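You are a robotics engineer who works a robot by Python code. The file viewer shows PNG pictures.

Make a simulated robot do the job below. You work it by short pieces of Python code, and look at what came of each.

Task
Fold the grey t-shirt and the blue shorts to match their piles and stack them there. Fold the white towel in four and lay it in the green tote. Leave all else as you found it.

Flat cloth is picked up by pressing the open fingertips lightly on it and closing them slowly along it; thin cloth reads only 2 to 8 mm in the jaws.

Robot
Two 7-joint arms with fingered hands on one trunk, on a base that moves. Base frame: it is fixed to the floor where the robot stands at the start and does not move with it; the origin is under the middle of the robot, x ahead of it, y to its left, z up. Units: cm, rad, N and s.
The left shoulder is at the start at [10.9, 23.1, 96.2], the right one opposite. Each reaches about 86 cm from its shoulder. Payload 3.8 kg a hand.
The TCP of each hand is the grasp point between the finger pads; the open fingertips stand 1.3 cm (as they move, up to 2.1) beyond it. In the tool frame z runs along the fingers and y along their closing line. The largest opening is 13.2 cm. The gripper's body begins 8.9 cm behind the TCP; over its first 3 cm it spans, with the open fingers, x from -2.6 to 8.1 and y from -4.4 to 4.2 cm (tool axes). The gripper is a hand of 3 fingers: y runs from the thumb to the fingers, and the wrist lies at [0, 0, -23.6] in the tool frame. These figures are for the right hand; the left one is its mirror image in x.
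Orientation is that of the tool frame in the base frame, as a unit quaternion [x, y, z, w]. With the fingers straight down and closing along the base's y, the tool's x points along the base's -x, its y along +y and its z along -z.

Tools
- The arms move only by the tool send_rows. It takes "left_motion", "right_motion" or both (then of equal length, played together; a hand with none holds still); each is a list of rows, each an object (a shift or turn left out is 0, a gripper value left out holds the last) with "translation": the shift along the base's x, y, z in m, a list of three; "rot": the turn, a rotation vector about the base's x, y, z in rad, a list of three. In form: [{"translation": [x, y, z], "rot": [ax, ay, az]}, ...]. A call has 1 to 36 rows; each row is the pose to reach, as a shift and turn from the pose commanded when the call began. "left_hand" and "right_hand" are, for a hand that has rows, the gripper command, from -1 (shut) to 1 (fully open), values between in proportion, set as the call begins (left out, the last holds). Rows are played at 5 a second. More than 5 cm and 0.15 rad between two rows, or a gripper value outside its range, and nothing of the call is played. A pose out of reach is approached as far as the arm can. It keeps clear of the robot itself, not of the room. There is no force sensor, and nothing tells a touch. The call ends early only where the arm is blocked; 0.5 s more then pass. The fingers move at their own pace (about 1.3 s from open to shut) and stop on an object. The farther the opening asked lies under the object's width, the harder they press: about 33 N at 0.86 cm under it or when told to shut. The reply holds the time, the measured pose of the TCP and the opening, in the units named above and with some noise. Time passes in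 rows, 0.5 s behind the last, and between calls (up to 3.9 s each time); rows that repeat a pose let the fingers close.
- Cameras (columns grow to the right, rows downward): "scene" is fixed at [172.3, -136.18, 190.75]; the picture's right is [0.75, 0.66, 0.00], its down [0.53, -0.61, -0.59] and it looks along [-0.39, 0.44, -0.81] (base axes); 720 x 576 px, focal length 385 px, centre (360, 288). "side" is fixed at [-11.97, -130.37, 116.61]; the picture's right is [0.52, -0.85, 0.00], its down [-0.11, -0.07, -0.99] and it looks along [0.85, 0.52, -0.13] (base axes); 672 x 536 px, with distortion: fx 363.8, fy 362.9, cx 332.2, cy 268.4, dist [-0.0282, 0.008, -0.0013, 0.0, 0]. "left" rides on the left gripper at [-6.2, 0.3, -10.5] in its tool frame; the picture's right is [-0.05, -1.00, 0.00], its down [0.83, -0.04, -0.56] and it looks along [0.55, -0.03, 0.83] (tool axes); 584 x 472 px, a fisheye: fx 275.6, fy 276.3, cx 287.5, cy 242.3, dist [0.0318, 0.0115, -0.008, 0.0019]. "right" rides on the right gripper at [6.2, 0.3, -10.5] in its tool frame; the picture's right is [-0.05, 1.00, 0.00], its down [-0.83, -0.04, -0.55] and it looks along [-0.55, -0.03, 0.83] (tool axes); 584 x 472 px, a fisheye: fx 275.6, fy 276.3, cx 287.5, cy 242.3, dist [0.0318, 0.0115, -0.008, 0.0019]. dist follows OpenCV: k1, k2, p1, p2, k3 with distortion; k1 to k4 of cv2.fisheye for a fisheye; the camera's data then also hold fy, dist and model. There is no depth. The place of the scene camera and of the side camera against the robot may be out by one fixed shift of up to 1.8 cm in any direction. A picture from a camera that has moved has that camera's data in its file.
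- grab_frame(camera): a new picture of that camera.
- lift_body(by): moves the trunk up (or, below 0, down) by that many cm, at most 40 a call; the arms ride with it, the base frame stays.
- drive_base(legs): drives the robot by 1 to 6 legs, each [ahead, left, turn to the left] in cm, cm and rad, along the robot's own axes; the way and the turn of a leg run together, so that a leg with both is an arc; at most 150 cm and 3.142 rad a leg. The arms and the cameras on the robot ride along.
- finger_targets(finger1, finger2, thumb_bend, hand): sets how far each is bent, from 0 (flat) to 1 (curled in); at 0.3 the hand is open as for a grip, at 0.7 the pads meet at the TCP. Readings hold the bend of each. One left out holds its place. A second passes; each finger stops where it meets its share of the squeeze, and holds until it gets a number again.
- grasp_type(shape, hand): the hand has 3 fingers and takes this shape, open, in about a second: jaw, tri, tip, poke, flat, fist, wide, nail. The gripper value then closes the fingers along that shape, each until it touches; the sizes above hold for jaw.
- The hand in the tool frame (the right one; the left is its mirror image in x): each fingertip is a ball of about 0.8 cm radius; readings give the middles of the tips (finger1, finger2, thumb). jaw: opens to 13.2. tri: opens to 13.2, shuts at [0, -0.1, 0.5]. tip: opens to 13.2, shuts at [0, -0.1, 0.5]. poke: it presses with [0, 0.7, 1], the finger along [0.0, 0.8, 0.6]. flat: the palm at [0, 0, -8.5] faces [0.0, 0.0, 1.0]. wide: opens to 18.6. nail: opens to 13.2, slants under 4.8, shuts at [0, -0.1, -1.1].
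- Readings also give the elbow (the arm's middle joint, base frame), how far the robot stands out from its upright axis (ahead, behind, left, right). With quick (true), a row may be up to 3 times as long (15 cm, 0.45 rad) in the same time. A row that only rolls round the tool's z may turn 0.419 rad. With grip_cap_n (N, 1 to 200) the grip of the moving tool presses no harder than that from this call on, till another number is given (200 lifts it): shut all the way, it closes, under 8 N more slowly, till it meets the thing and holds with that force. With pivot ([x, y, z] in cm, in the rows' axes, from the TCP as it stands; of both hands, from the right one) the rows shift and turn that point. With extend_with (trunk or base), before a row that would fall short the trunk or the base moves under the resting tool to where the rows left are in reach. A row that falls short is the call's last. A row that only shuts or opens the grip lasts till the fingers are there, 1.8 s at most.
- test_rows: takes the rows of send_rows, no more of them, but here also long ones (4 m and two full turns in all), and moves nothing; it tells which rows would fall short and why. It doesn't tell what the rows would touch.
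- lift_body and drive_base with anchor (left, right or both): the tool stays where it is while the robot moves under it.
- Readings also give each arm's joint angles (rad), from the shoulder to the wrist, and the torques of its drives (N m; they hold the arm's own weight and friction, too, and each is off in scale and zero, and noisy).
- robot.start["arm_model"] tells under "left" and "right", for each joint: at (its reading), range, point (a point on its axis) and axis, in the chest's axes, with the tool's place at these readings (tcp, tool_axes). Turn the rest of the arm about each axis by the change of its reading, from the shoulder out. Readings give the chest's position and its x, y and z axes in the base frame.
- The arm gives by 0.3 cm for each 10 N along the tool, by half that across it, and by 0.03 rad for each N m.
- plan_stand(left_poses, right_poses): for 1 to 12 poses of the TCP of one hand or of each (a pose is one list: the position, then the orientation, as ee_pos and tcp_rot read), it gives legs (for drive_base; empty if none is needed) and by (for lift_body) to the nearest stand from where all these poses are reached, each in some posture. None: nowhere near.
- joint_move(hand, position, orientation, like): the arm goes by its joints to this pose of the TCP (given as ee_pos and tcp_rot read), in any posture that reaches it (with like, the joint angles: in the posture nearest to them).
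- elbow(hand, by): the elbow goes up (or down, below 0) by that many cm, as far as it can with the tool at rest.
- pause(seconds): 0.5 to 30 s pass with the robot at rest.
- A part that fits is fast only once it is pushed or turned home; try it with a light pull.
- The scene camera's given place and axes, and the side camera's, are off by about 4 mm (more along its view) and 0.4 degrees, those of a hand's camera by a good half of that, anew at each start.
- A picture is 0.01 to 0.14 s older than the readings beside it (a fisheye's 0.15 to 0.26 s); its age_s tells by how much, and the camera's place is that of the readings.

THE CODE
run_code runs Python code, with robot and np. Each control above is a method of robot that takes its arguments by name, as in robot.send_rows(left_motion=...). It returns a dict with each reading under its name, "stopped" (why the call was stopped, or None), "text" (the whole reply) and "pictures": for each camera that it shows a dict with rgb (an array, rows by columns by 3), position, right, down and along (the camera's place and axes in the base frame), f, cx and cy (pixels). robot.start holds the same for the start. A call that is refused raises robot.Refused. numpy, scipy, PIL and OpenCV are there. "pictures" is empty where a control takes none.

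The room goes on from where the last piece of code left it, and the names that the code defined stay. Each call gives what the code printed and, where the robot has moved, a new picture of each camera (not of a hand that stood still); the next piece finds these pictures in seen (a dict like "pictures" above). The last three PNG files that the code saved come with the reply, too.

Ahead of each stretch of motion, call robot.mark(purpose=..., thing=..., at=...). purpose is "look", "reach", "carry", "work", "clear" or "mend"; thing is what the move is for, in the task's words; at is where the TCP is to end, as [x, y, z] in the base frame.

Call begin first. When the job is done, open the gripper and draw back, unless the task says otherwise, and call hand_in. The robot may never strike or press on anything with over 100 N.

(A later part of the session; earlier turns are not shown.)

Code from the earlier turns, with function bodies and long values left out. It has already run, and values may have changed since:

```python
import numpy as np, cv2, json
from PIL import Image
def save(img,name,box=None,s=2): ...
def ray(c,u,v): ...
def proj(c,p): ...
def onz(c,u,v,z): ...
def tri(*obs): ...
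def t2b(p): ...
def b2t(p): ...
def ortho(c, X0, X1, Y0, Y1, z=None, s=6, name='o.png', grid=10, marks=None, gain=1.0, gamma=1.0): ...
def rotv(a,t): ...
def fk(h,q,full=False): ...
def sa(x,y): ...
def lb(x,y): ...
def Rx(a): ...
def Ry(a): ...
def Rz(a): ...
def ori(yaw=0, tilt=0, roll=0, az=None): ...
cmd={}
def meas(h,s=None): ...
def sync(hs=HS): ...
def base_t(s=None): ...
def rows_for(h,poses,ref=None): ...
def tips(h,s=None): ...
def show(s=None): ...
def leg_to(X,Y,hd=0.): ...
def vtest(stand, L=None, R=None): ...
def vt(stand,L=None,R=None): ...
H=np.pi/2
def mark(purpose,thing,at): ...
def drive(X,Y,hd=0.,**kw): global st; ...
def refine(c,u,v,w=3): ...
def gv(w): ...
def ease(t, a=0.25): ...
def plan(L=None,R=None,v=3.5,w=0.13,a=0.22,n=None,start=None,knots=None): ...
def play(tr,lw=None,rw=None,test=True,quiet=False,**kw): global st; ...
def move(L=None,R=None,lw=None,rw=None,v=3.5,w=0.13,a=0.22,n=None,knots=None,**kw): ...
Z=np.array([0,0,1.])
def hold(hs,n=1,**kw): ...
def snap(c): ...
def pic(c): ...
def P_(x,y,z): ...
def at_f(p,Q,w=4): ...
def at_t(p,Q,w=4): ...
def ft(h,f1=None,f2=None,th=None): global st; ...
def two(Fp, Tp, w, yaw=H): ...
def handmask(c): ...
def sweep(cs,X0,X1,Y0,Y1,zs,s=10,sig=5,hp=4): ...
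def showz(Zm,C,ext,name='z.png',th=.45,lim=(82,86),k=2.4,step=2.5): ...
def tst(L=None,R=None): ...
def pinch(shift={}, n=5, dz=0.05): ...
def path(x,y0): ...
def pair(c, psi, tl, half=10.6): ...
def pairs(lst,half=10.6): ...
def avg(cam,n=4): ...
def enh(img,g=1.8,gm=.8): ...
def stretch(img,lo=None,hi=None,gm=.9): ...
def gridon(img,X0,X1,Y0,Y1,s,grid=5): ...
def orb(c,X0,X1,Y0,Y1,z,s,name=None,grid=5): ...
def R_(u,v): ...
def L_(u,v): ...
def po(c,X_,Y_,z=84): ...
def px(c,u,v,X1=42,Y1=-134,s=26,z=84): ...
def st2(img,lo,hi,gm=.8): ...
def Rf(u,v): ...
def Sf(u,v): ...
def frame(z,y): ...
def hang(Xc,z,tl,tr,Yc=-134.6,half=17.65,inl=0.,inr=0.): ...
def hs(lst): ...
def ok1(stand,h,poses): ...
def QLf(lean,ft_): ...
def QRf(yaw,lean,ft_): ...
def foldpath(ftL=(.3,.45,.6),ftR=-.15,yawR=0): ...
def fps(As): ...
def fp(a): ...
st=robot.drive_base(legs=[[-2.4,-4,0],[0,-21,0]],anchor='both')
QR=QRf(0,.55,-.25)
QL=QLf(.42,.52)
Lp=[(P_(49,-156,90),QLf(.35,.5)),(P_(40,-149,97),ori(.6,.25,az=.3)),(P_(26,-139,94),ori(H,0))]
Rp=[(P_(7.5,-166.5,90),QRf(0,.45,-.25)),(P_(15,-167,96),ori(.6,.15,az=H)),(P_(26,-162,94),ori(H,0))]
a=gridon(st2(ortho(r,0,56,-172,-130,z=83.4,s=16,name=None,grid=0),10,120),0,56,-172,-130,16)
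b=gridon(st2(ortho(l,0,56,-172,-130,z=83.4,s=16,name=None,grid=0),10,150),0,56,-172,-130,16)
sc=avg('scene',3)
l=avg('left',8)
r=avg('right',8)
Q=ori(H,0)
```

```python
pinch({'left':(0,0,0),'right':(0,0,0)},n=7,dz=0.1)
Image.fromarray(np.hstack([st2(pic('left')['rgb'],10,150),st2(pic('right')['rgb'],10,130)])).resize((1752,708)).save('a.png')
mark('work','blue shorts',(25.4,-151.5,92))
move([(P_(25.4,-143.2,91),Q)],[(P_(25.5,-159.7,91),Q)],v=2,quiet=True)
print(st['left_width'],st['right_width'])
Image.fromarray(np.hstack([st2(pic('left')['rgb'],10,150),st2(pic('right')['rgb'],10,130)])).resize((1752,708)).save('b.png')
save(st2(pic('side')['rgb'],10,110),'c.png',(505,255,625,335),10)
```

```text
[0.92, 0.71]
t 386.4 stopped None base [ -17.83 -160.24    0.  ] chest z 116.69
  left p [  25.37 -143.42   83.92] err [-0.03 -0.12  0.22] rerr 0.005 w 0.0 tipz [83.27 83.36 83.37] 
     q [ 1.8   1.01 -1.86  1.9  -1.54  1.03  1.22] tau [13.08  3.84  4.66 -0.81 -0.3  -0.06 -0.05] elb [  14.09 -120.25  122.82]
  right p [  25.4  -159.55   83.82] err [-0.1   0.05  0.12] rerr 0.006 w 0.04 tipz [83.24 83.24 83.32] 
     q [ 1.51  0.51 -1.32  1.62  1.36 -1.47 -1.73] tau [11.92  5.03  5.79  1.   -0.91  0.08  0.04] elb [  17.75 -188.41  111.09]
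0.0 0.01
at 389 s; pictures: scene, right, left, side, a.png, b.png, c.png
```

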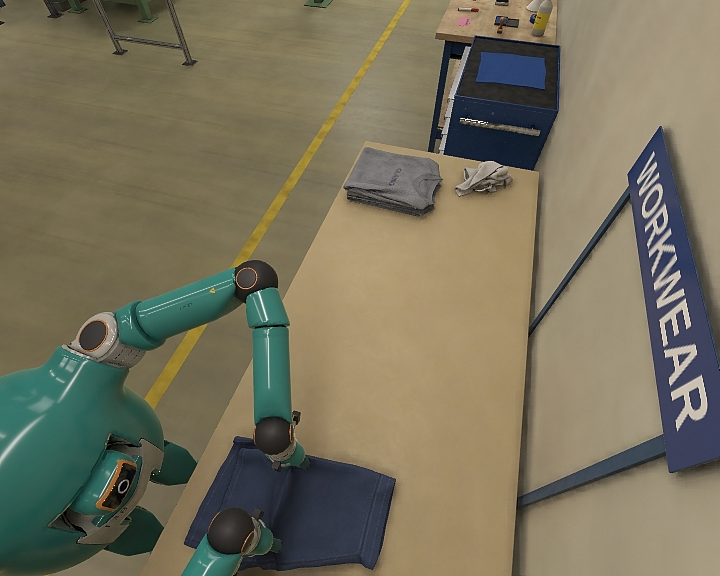

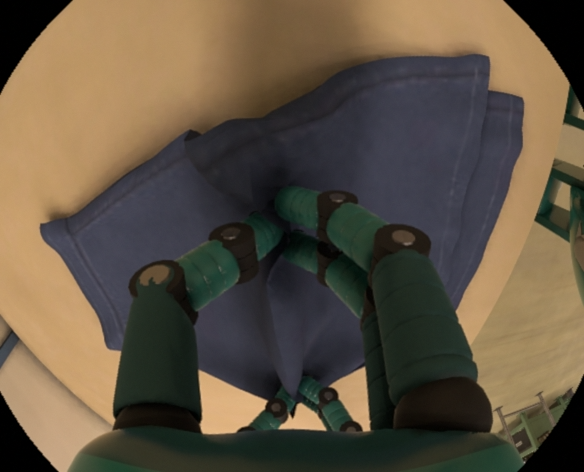

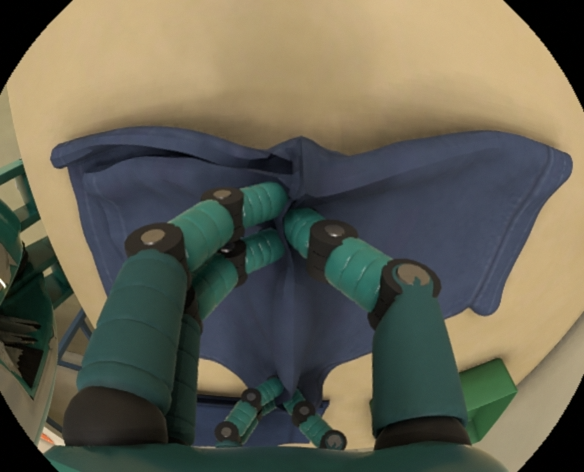

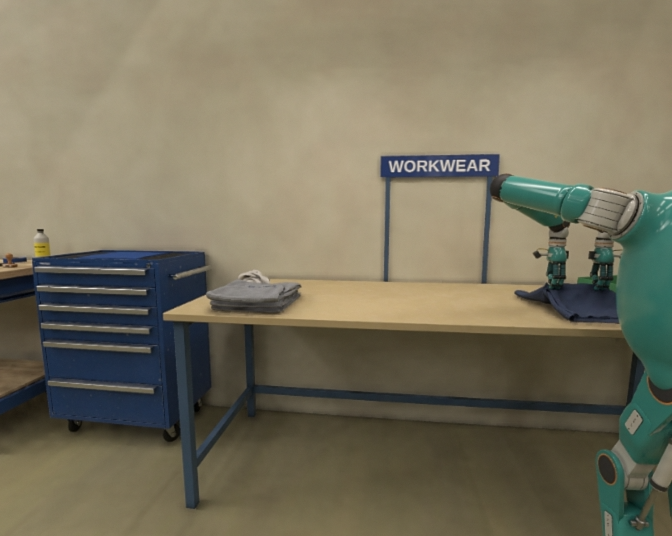

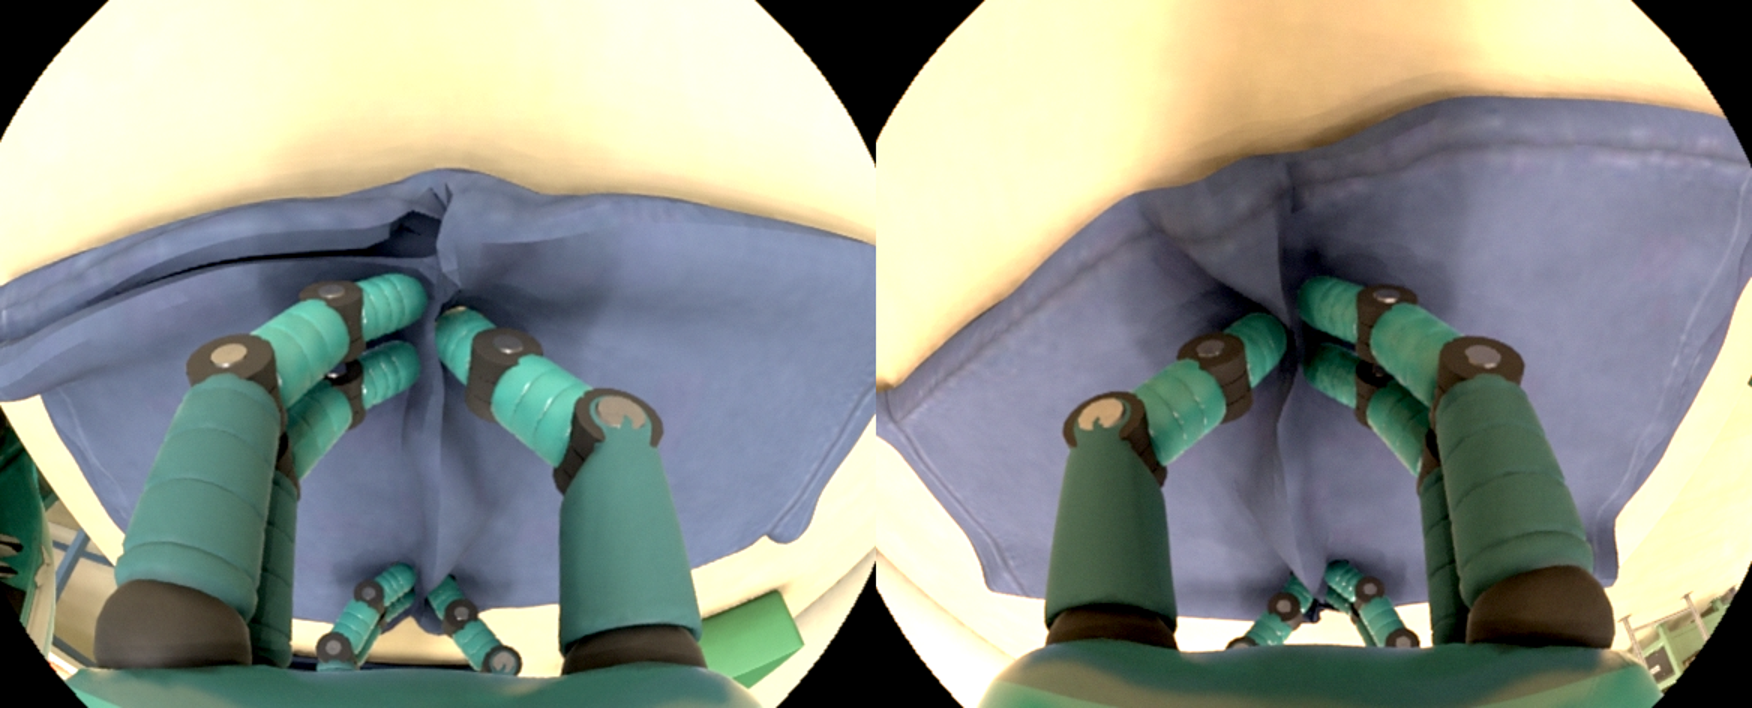

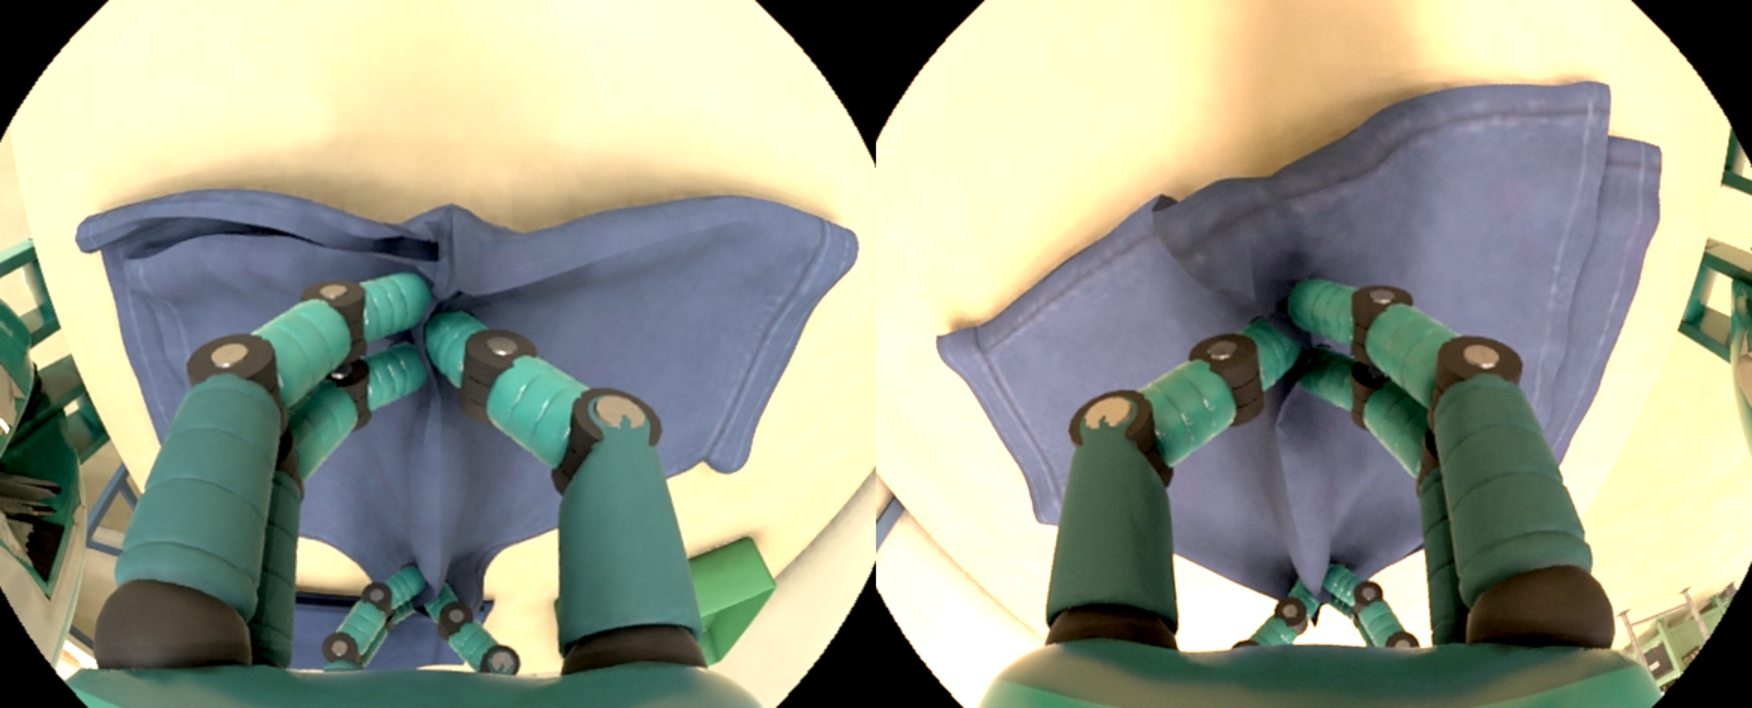

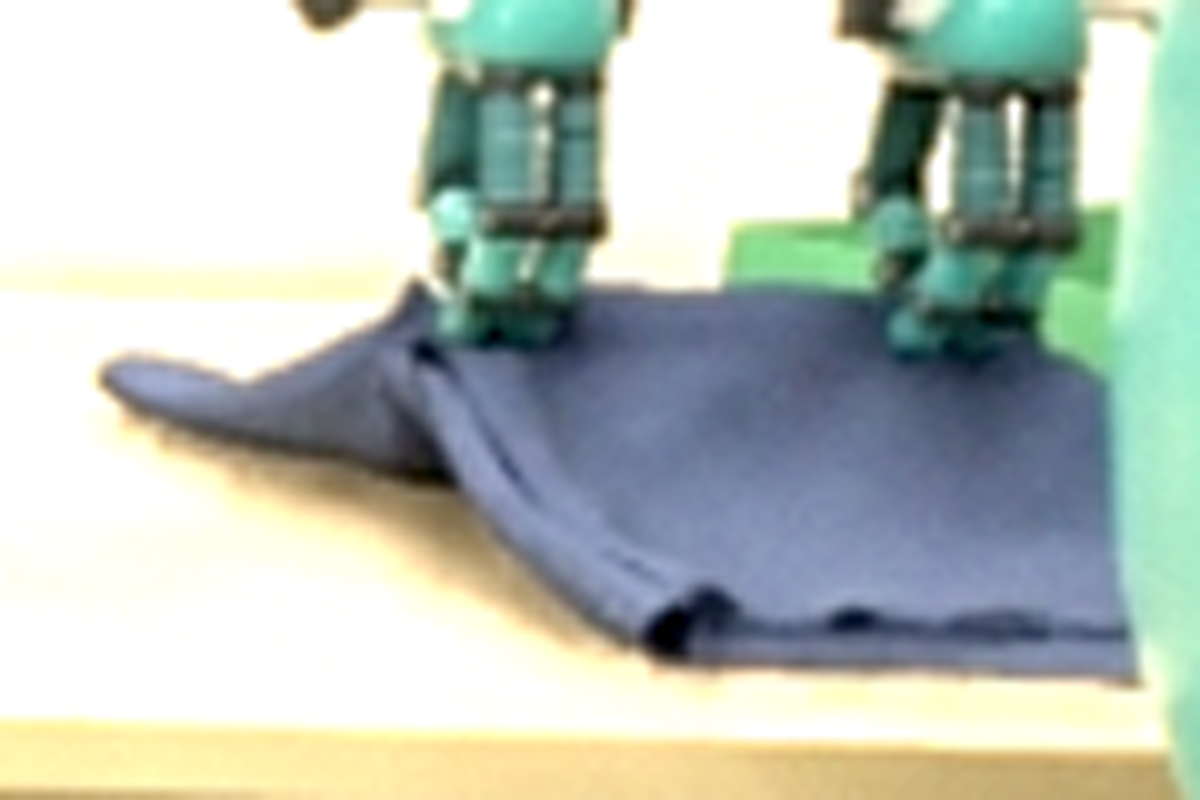

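```python
r=avg('right',6); l=avg('left',6); sc=avg('scene',6)
a=gridon(st2(ortho(r,0,56,-172,-130,z=83,s=16,name=None,grid=0),10,120),0,56,-172,-130,16)
b=gridon(st2(ortho(l,0,56,-172,-130,z=83,s=16,name=None,grid=0),10,150),0,56,-172,-130,16)
c=gridon(st2(ortho(sc,0,56,-172,-130,z=83,s=16,name=None,grid=0),10,100),0,56,-172,-130,16)
Image.fromarray(np.hstack([b,a,c])).save('a.png')
save(st2(r['rgb'],10,110),'b.png',(120,40,420,240),4.5)
```

```text
at 389 s; pictures: b.png
```

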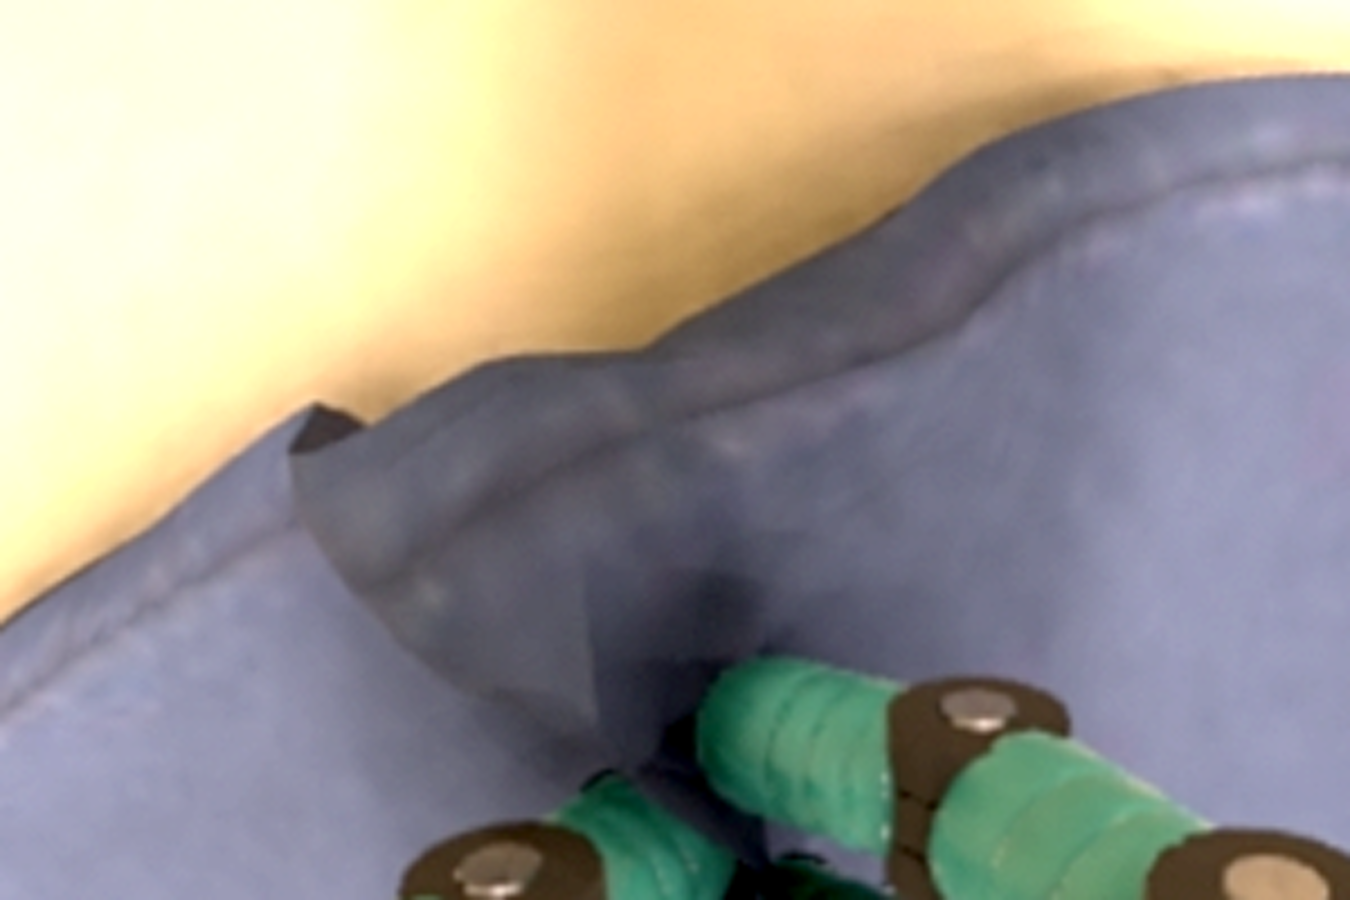

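```python
Image.fromarray(np.hstack([b,a])).save('d.png'); Image.fromarray(c).save('e.png')
```

```text
at 389 s; pictures: d.png, e.png
```

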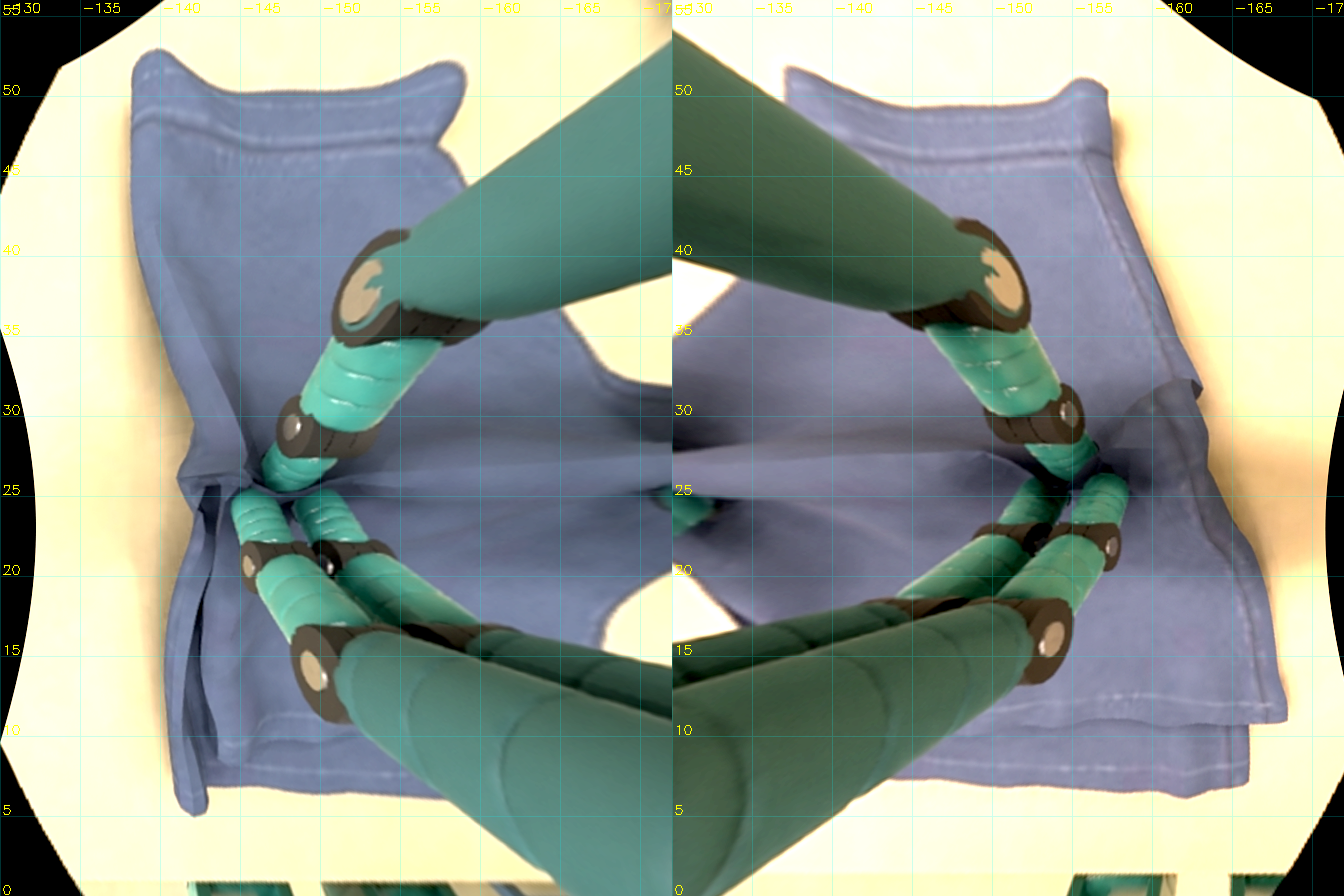

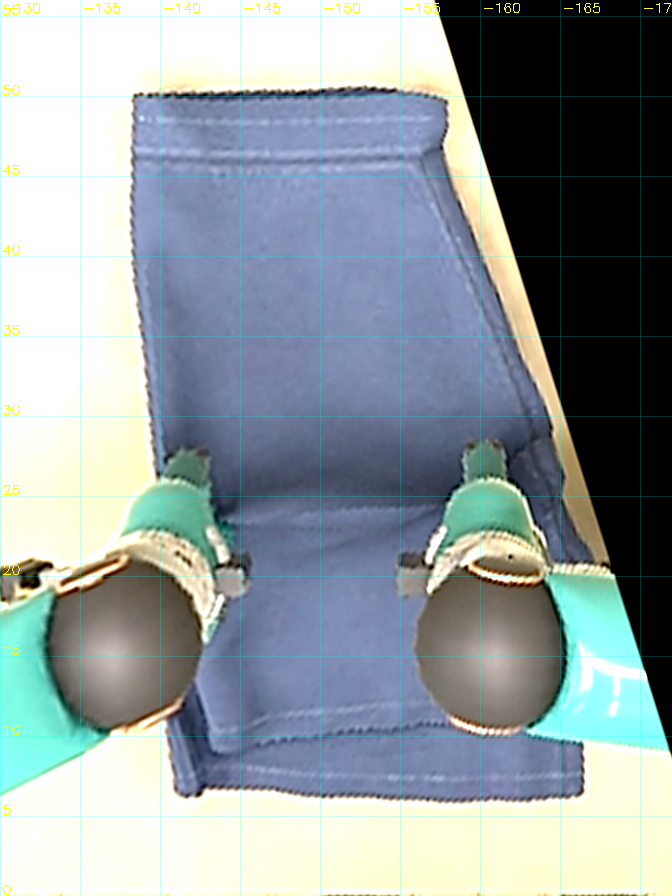

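```python
mark('mend','blue shorts',(48.3,-148,89))
move([(P_(25.2,-143.0,86.3),Q)],[(P_(25.3,-159.5,86.3),Q)],v=2.5,quiet=True)
hold(['left','right'],1,lw=3.6,rw=4.4,quiet=True)
QL=Rx(-.22)@ori(0,.15,az=0); QR=Rx(.2)@ori(0,.15,az=0)
Lp=[(P_(26,-142.5,91),Q),(P_(38,-140,94),ori(.7,.1,az=0)),(P_(48.2,-138.5,90),QL)]
Rp=[(P_(26,-160,91),Q),(P_(38,-159,94),ori(.7,.1,az=0)),(P_(48.2,-157,90),QR)]
print(tst(Lp,Rp))
move(Lp,Rp)
r=avg('right',4); l=avg('left',4); sc=avg('scene',4)
a=gridon(st2(ortho(r,30,58,-166,-132,z=83.4,s=24,name=None,grid=0),10,120),30,58,-166,-132,24,2)
b=gridon(st2(ortho(l,30,58,-166,-132,z=83.4,s=24,name=None,grid=0),10,150),30,58,-166,-132,24,2)
Image.fromarray(np.hstack([b,a])).save('d.png')
```

```text
every row is in reach
NOT PLAYED: right hand would fall short: row 18 (row 18: the arm is stretched; short by 0.4 cm and 0.017 rad; the last pose is in reach with the trunk moved by -5.0 cm; with extend_with the robot looks for a place from which the rows are in reach)
left fingertips at the last pose, as now bent (base frame): [[165.6, -114.9, 89.2], [163.5, -116.0, 88.9], [166.7, -120.2, 90.3]]
right fingertips at the last pose, as now bent (base frame): [[170.6, -132.2, 89.8], [172.8, -131.3, 90.2], [174.2, -137.2, 88.9]]
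Traceback (most recent call last):
  File "code136", line 8, in <module>
    move(Lp,Rp)
    ~~~~^^^^^^^
  File "code13", line 47, in move
    play(plan(L,R,v,w,a,n,knots=knots),lw,rw,**kw)
    ~~~~^^^^^^^^^^^^^^^^^^^^^^^^^^^^^^^^^^^^^^^^^^
  File "code13", line 35, in play
    print('NOT PLAYED:',t); raise RuntimeError('out of reach')
                            ^^^^^^^^^^^^^^^^^^^^^^^^^^^^^^^^^^
RuntimeError: out of reach
at 391 s; pictures: scene, right, left, side
```

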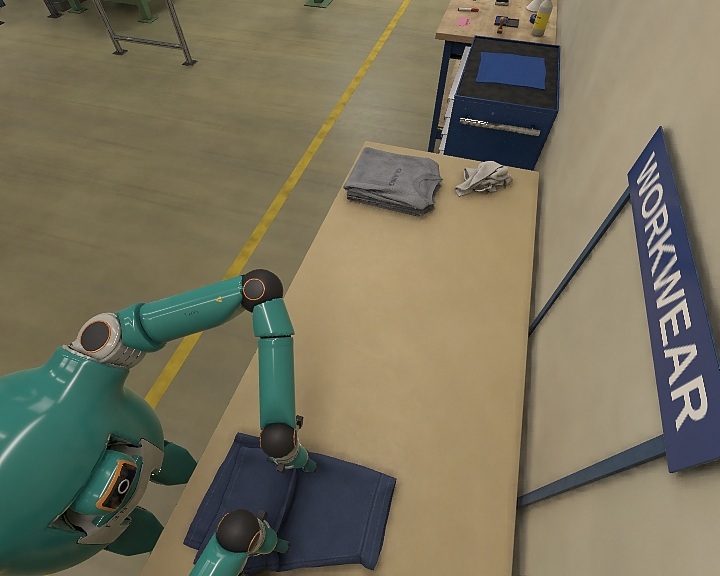

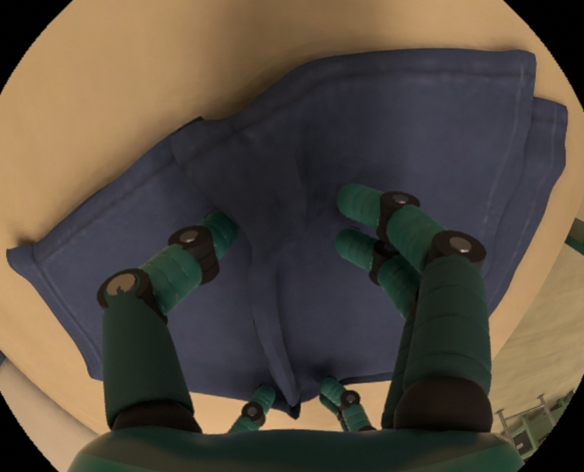

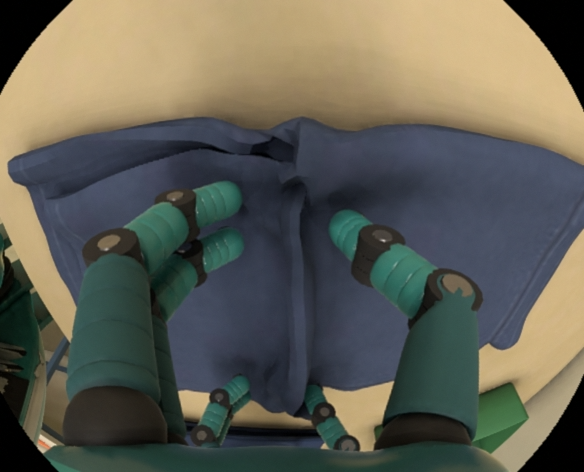

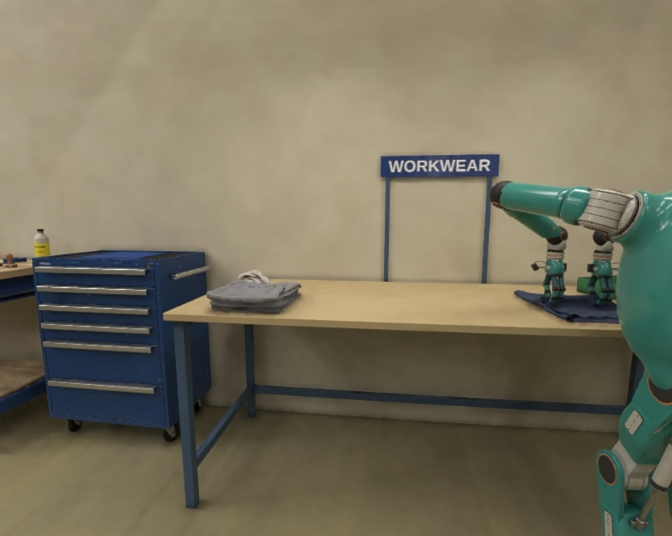

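```python
Lp=[(P_(26,-143.5,91),Q),(P_(36,-146,94),ori(.7,.1,az=0)),(P_(45.5,-148.5,92),QL)]
Rp=[(P_(26,-160.5,91),Q),(P_(36,-164,94),ori(.7,.1,az=0)),(P_(45.5,-167.3,92),QR)]
print(tst(Lp,Rp))
move(Lp,Rp,quiet=True)
drive(-15.4,-150,0)
r=avg('right',4); l=avg('left',4); sc=avg('scene',4)
a=gridon(st2(ortho(r,30,58,-166,-132,z=83.4,s=24,name=None,grid=0),10,120),30,58,-166,-132,24,2)
b=gridon(st2(ortho(l,30,58,-166,-132,z=83.4,s=24,name=None,grid=0),10,150),30,58,-166,-132,24,2)
Image.fromarray(np.hstack([b,a])).save('d.png')
```

```text
every row is in reach
t 396.6 stopped None base [ -15.25 -150.49    0.  ] chest z 116.68
  left p [  47.81 -138.45   92.15] err [0. 0. 0.] rerr 0.000 w 3.85 tipz [91.3  90.97 92.38] 
     q [ 1.73  0.76 -1.52  1.1  -1.31  1.14 -0.89] tau [18.77  5.42  5.64 -1.22 -0.07 -0.19 -0.09] elb [  19.86 -116.91  119.5 ]
  right p [  47.88 -157.22   91.99] err [0. 0. 0.] rerr 0.000 w 4.35 tipz [91.93 92.25 91.01] 
     q [ 1.57  0.58 -1.09  1.03  1.43 -1.38 -0.81] tau [16.63  5.88  7.31  2.88 -0.07  0.28 -0.05] elb [  20.59 -179.78  113.9 ]
at 397 s; pictures: scene, right, left, side, d.png
```

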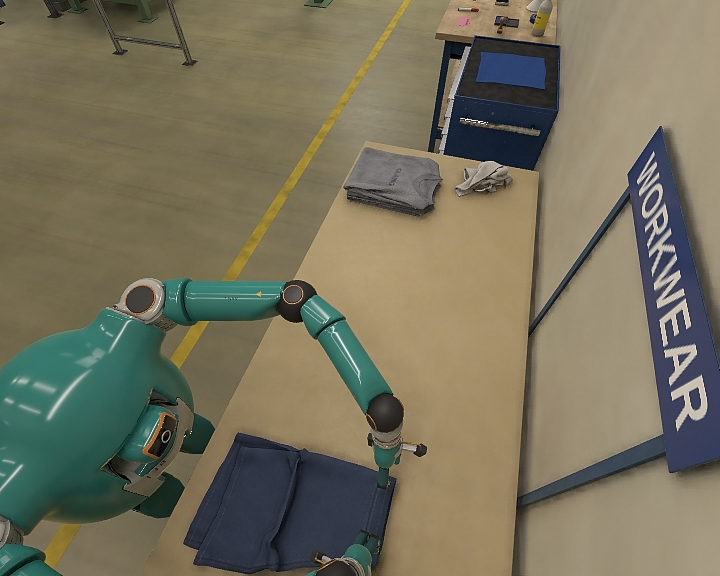

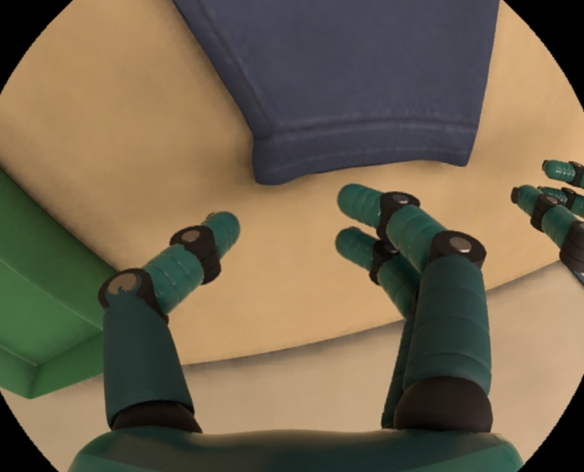

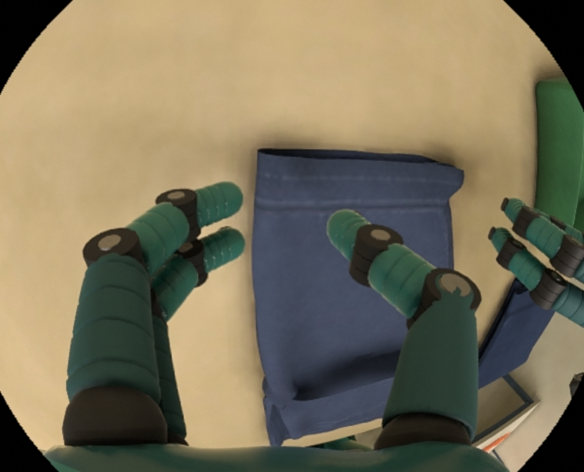

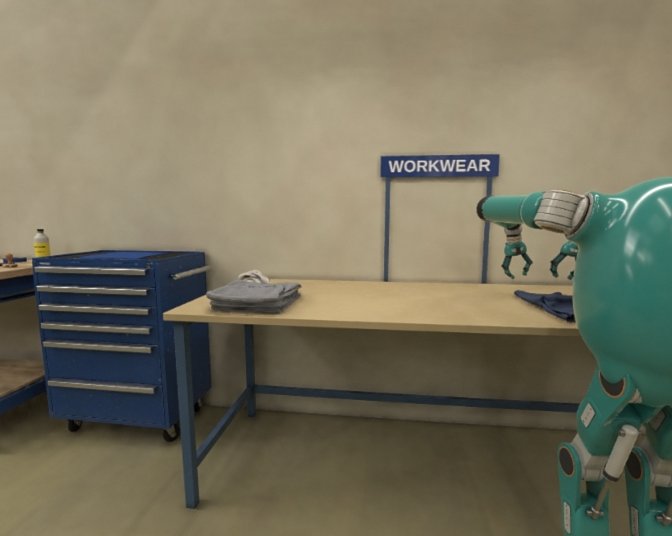

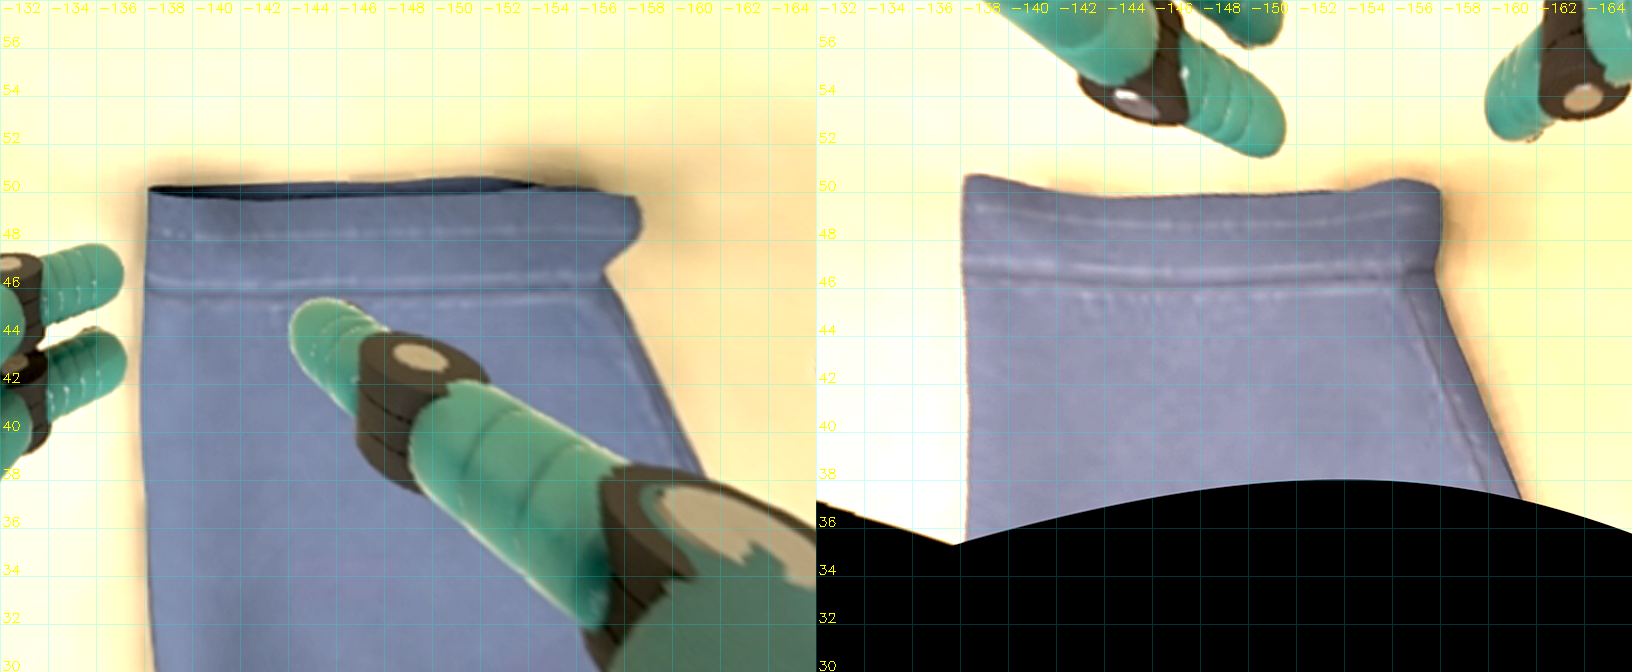

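```python
QL=Rx(-.07)@ori(0,.08,az=0); QR=Rx(.06)@ori(0,.08,az=0)
pL=at_f((48.1,-137.0,83.15),QL,3.4); pR=at_t((48.1,-159.4,83.02),QR,4.8)
print(tst([pL],[pR]))
mark('reach','blue shorts',(pL[0]+pR[0])/2)
move([(pL[0]+Z*3,QL),pL],[(pR[0]+Z*3,QR),pR],lw=3.4,rw=4.8,v=2.2)
print(tips('left'),tips('right'))
Image.fromarray(np.hstack([st2(pic('left')['rgb'],10,150),st2(pic('right')['rgb'],10,130)])).resize((1752,708)).save('b.png')
```

```text
every row is in reach
t 398.0 stopped None base [ -15.24 -150.45    0.  ] chest z 116.69
  left p [  48.1  -139.3    83.85] err [0.04 0.21 0.02] rerr 0.004 w 3.51 tipz [83.2  83.11 83.59] 
     q [ 1.67  0.52 -1.59  0.81 -1.37  1.18 -0.96] tau [18.22  5.36  4.1  -1.21 -0.04 -0.13 -0.11] elb [  21.09 -123.41  114.73]
  right p [  48.07 -155.99   83.86] err [0.   0.14 0.21] rerr 0.002 w 4.75 tipz [83.42 83.7  83.27] 
     q [ 1.56  0.34 -1.16  0.67  1.36 -1.36 -0.94] tau [15.16  4.79  4.96  2.51 -0.17  0.06 -0.11] elb [  20.55 -172.5   111.14]
[[  49.33 -136.85   83.2 ]
 [  46.93 -136.88   83.11]
 [  48.12 -141.86   83.59]] [[  46.91 -152.71   83.42]
 [  49.33 -152.73   83.7 ]
 [  48.14 -159.29   83.27]]
at 398 s; pictures: scene, right, left, side, b.png
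```

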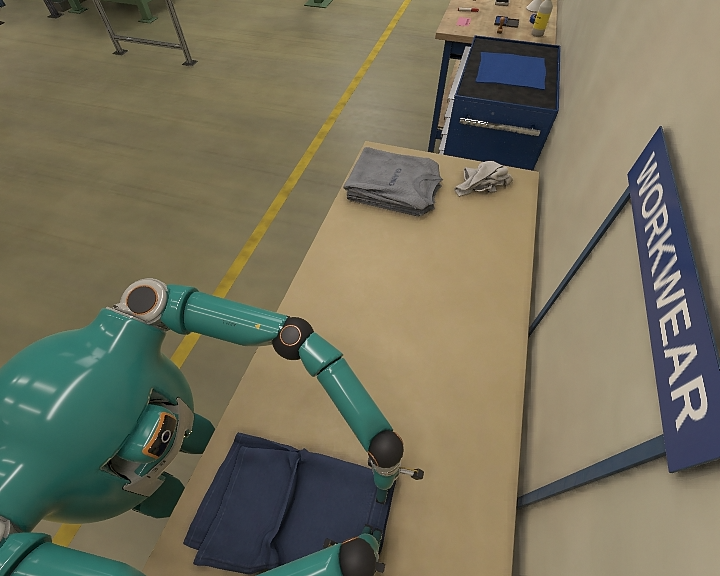

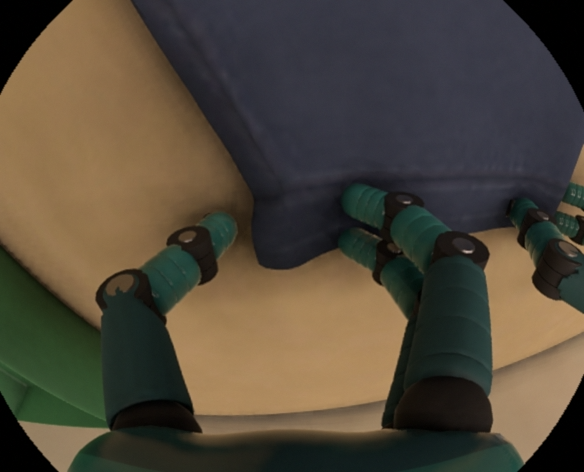

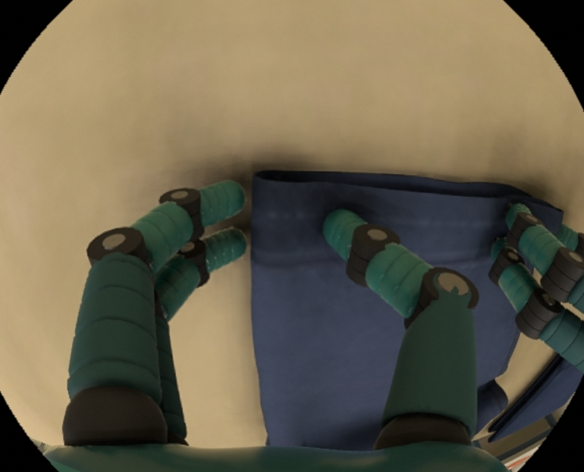

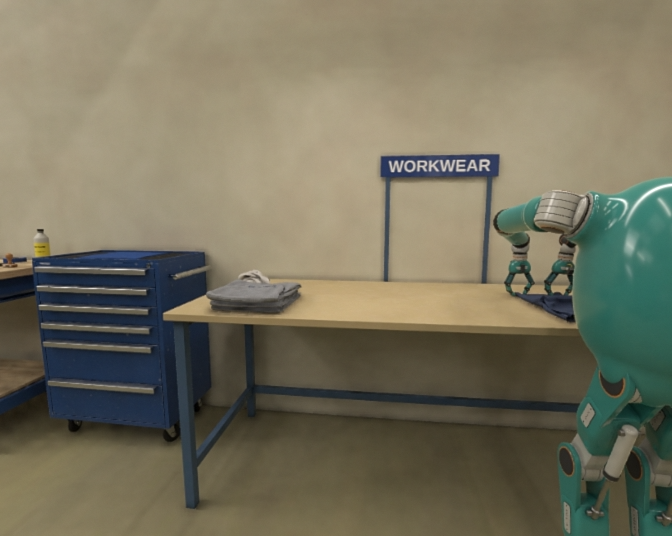

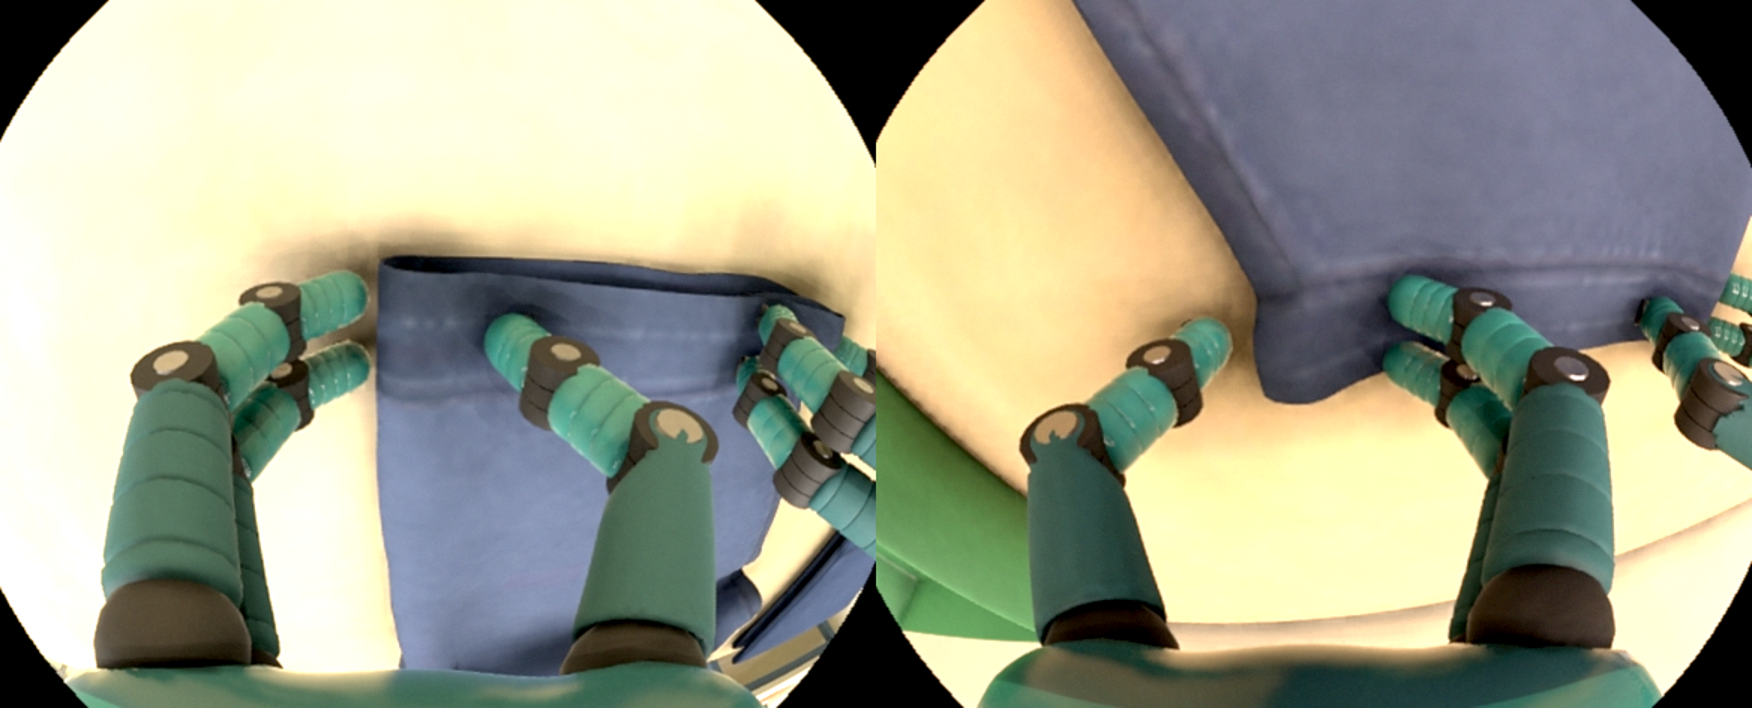

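```python
QR2=Rx(.125)@ori(0,.06,az=0)
n=8; trL=[];trR=[]
for i in range(n):
    wl=max(3.4-(i+1)*.55,0.2); wr=max(4.8-(i+1)*.55,0.2)
    trL.append(at_t((48.1,-141.9,83.45),QL,wl)); trR.append(at_f((48.1,-152.8,83.38),QR2,wr))
play({'left':trL,'right':trR},test=False,quiet=True,grip_cap_n=7,lw=0,rw=0)
print(st['left_width'],st['right_width'])
hold(['left','right'],1,grip_cap_n=25,lw=0,rw=0)
Image.fromarray(np.hstack([st2(pic('left')['rgb'],10,150),st2(pic('right')['rgb'],10,130)])).resize((1752,708)).save('a.png')
mark('work','blue shorts',(46,-147,92))
QL3=Rx(-.3)@ori(0,.3,az=0); QR3=Rx(.3)@ori(0,.3,az=0)
move([(P_(46.5,-140.3,92),QL3)],[(P_(46.5,-154.2,92),QR3)],v=2,quiet=True)
print(st['left_width'],st['right_width'])
Image.fromarray(np.hstack([st2(pic('left')['rgb'],10,150),st2(pic('right')['rgb'],10,130)])).resize((1752,708)).save('b.png')
```

```text
0.0 0.0
t 400.9 stopped None base [ -15.23 -150.45    0.  ] chest z 116.67
  left p [  48.15 -140.88   84.01] err [ 0.09 -0.01  0.2 ] rerr 0.005 w 0.0 tipz [83.45 83.43 83.53] 
     q [ 1.67  0.48 -1.59  0.79 -1.37  1.19 -0.95] tau [17.42  5.28  3.62 -0.98 -0.07  0.04 -0.12] elb [  21.35 -124.58  114.91]
  right p [  48.07 -153.67   83.93] err [0.   0.24 0.19] rerr 0.008 w 0.0 tipz [83.42 83.49 83.33] 
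     q [ 1.57  0.29 -1.12  0.58  1.39 -1.35 -0.98] tau [13.62  4.61  3.49  2.62 -0.29  0.04 -0.08] elb [  20.68 -170.77  111.07]
0.0 0.0
at 403 s; pictures: scene, right, left, side, a.png, b.png
```

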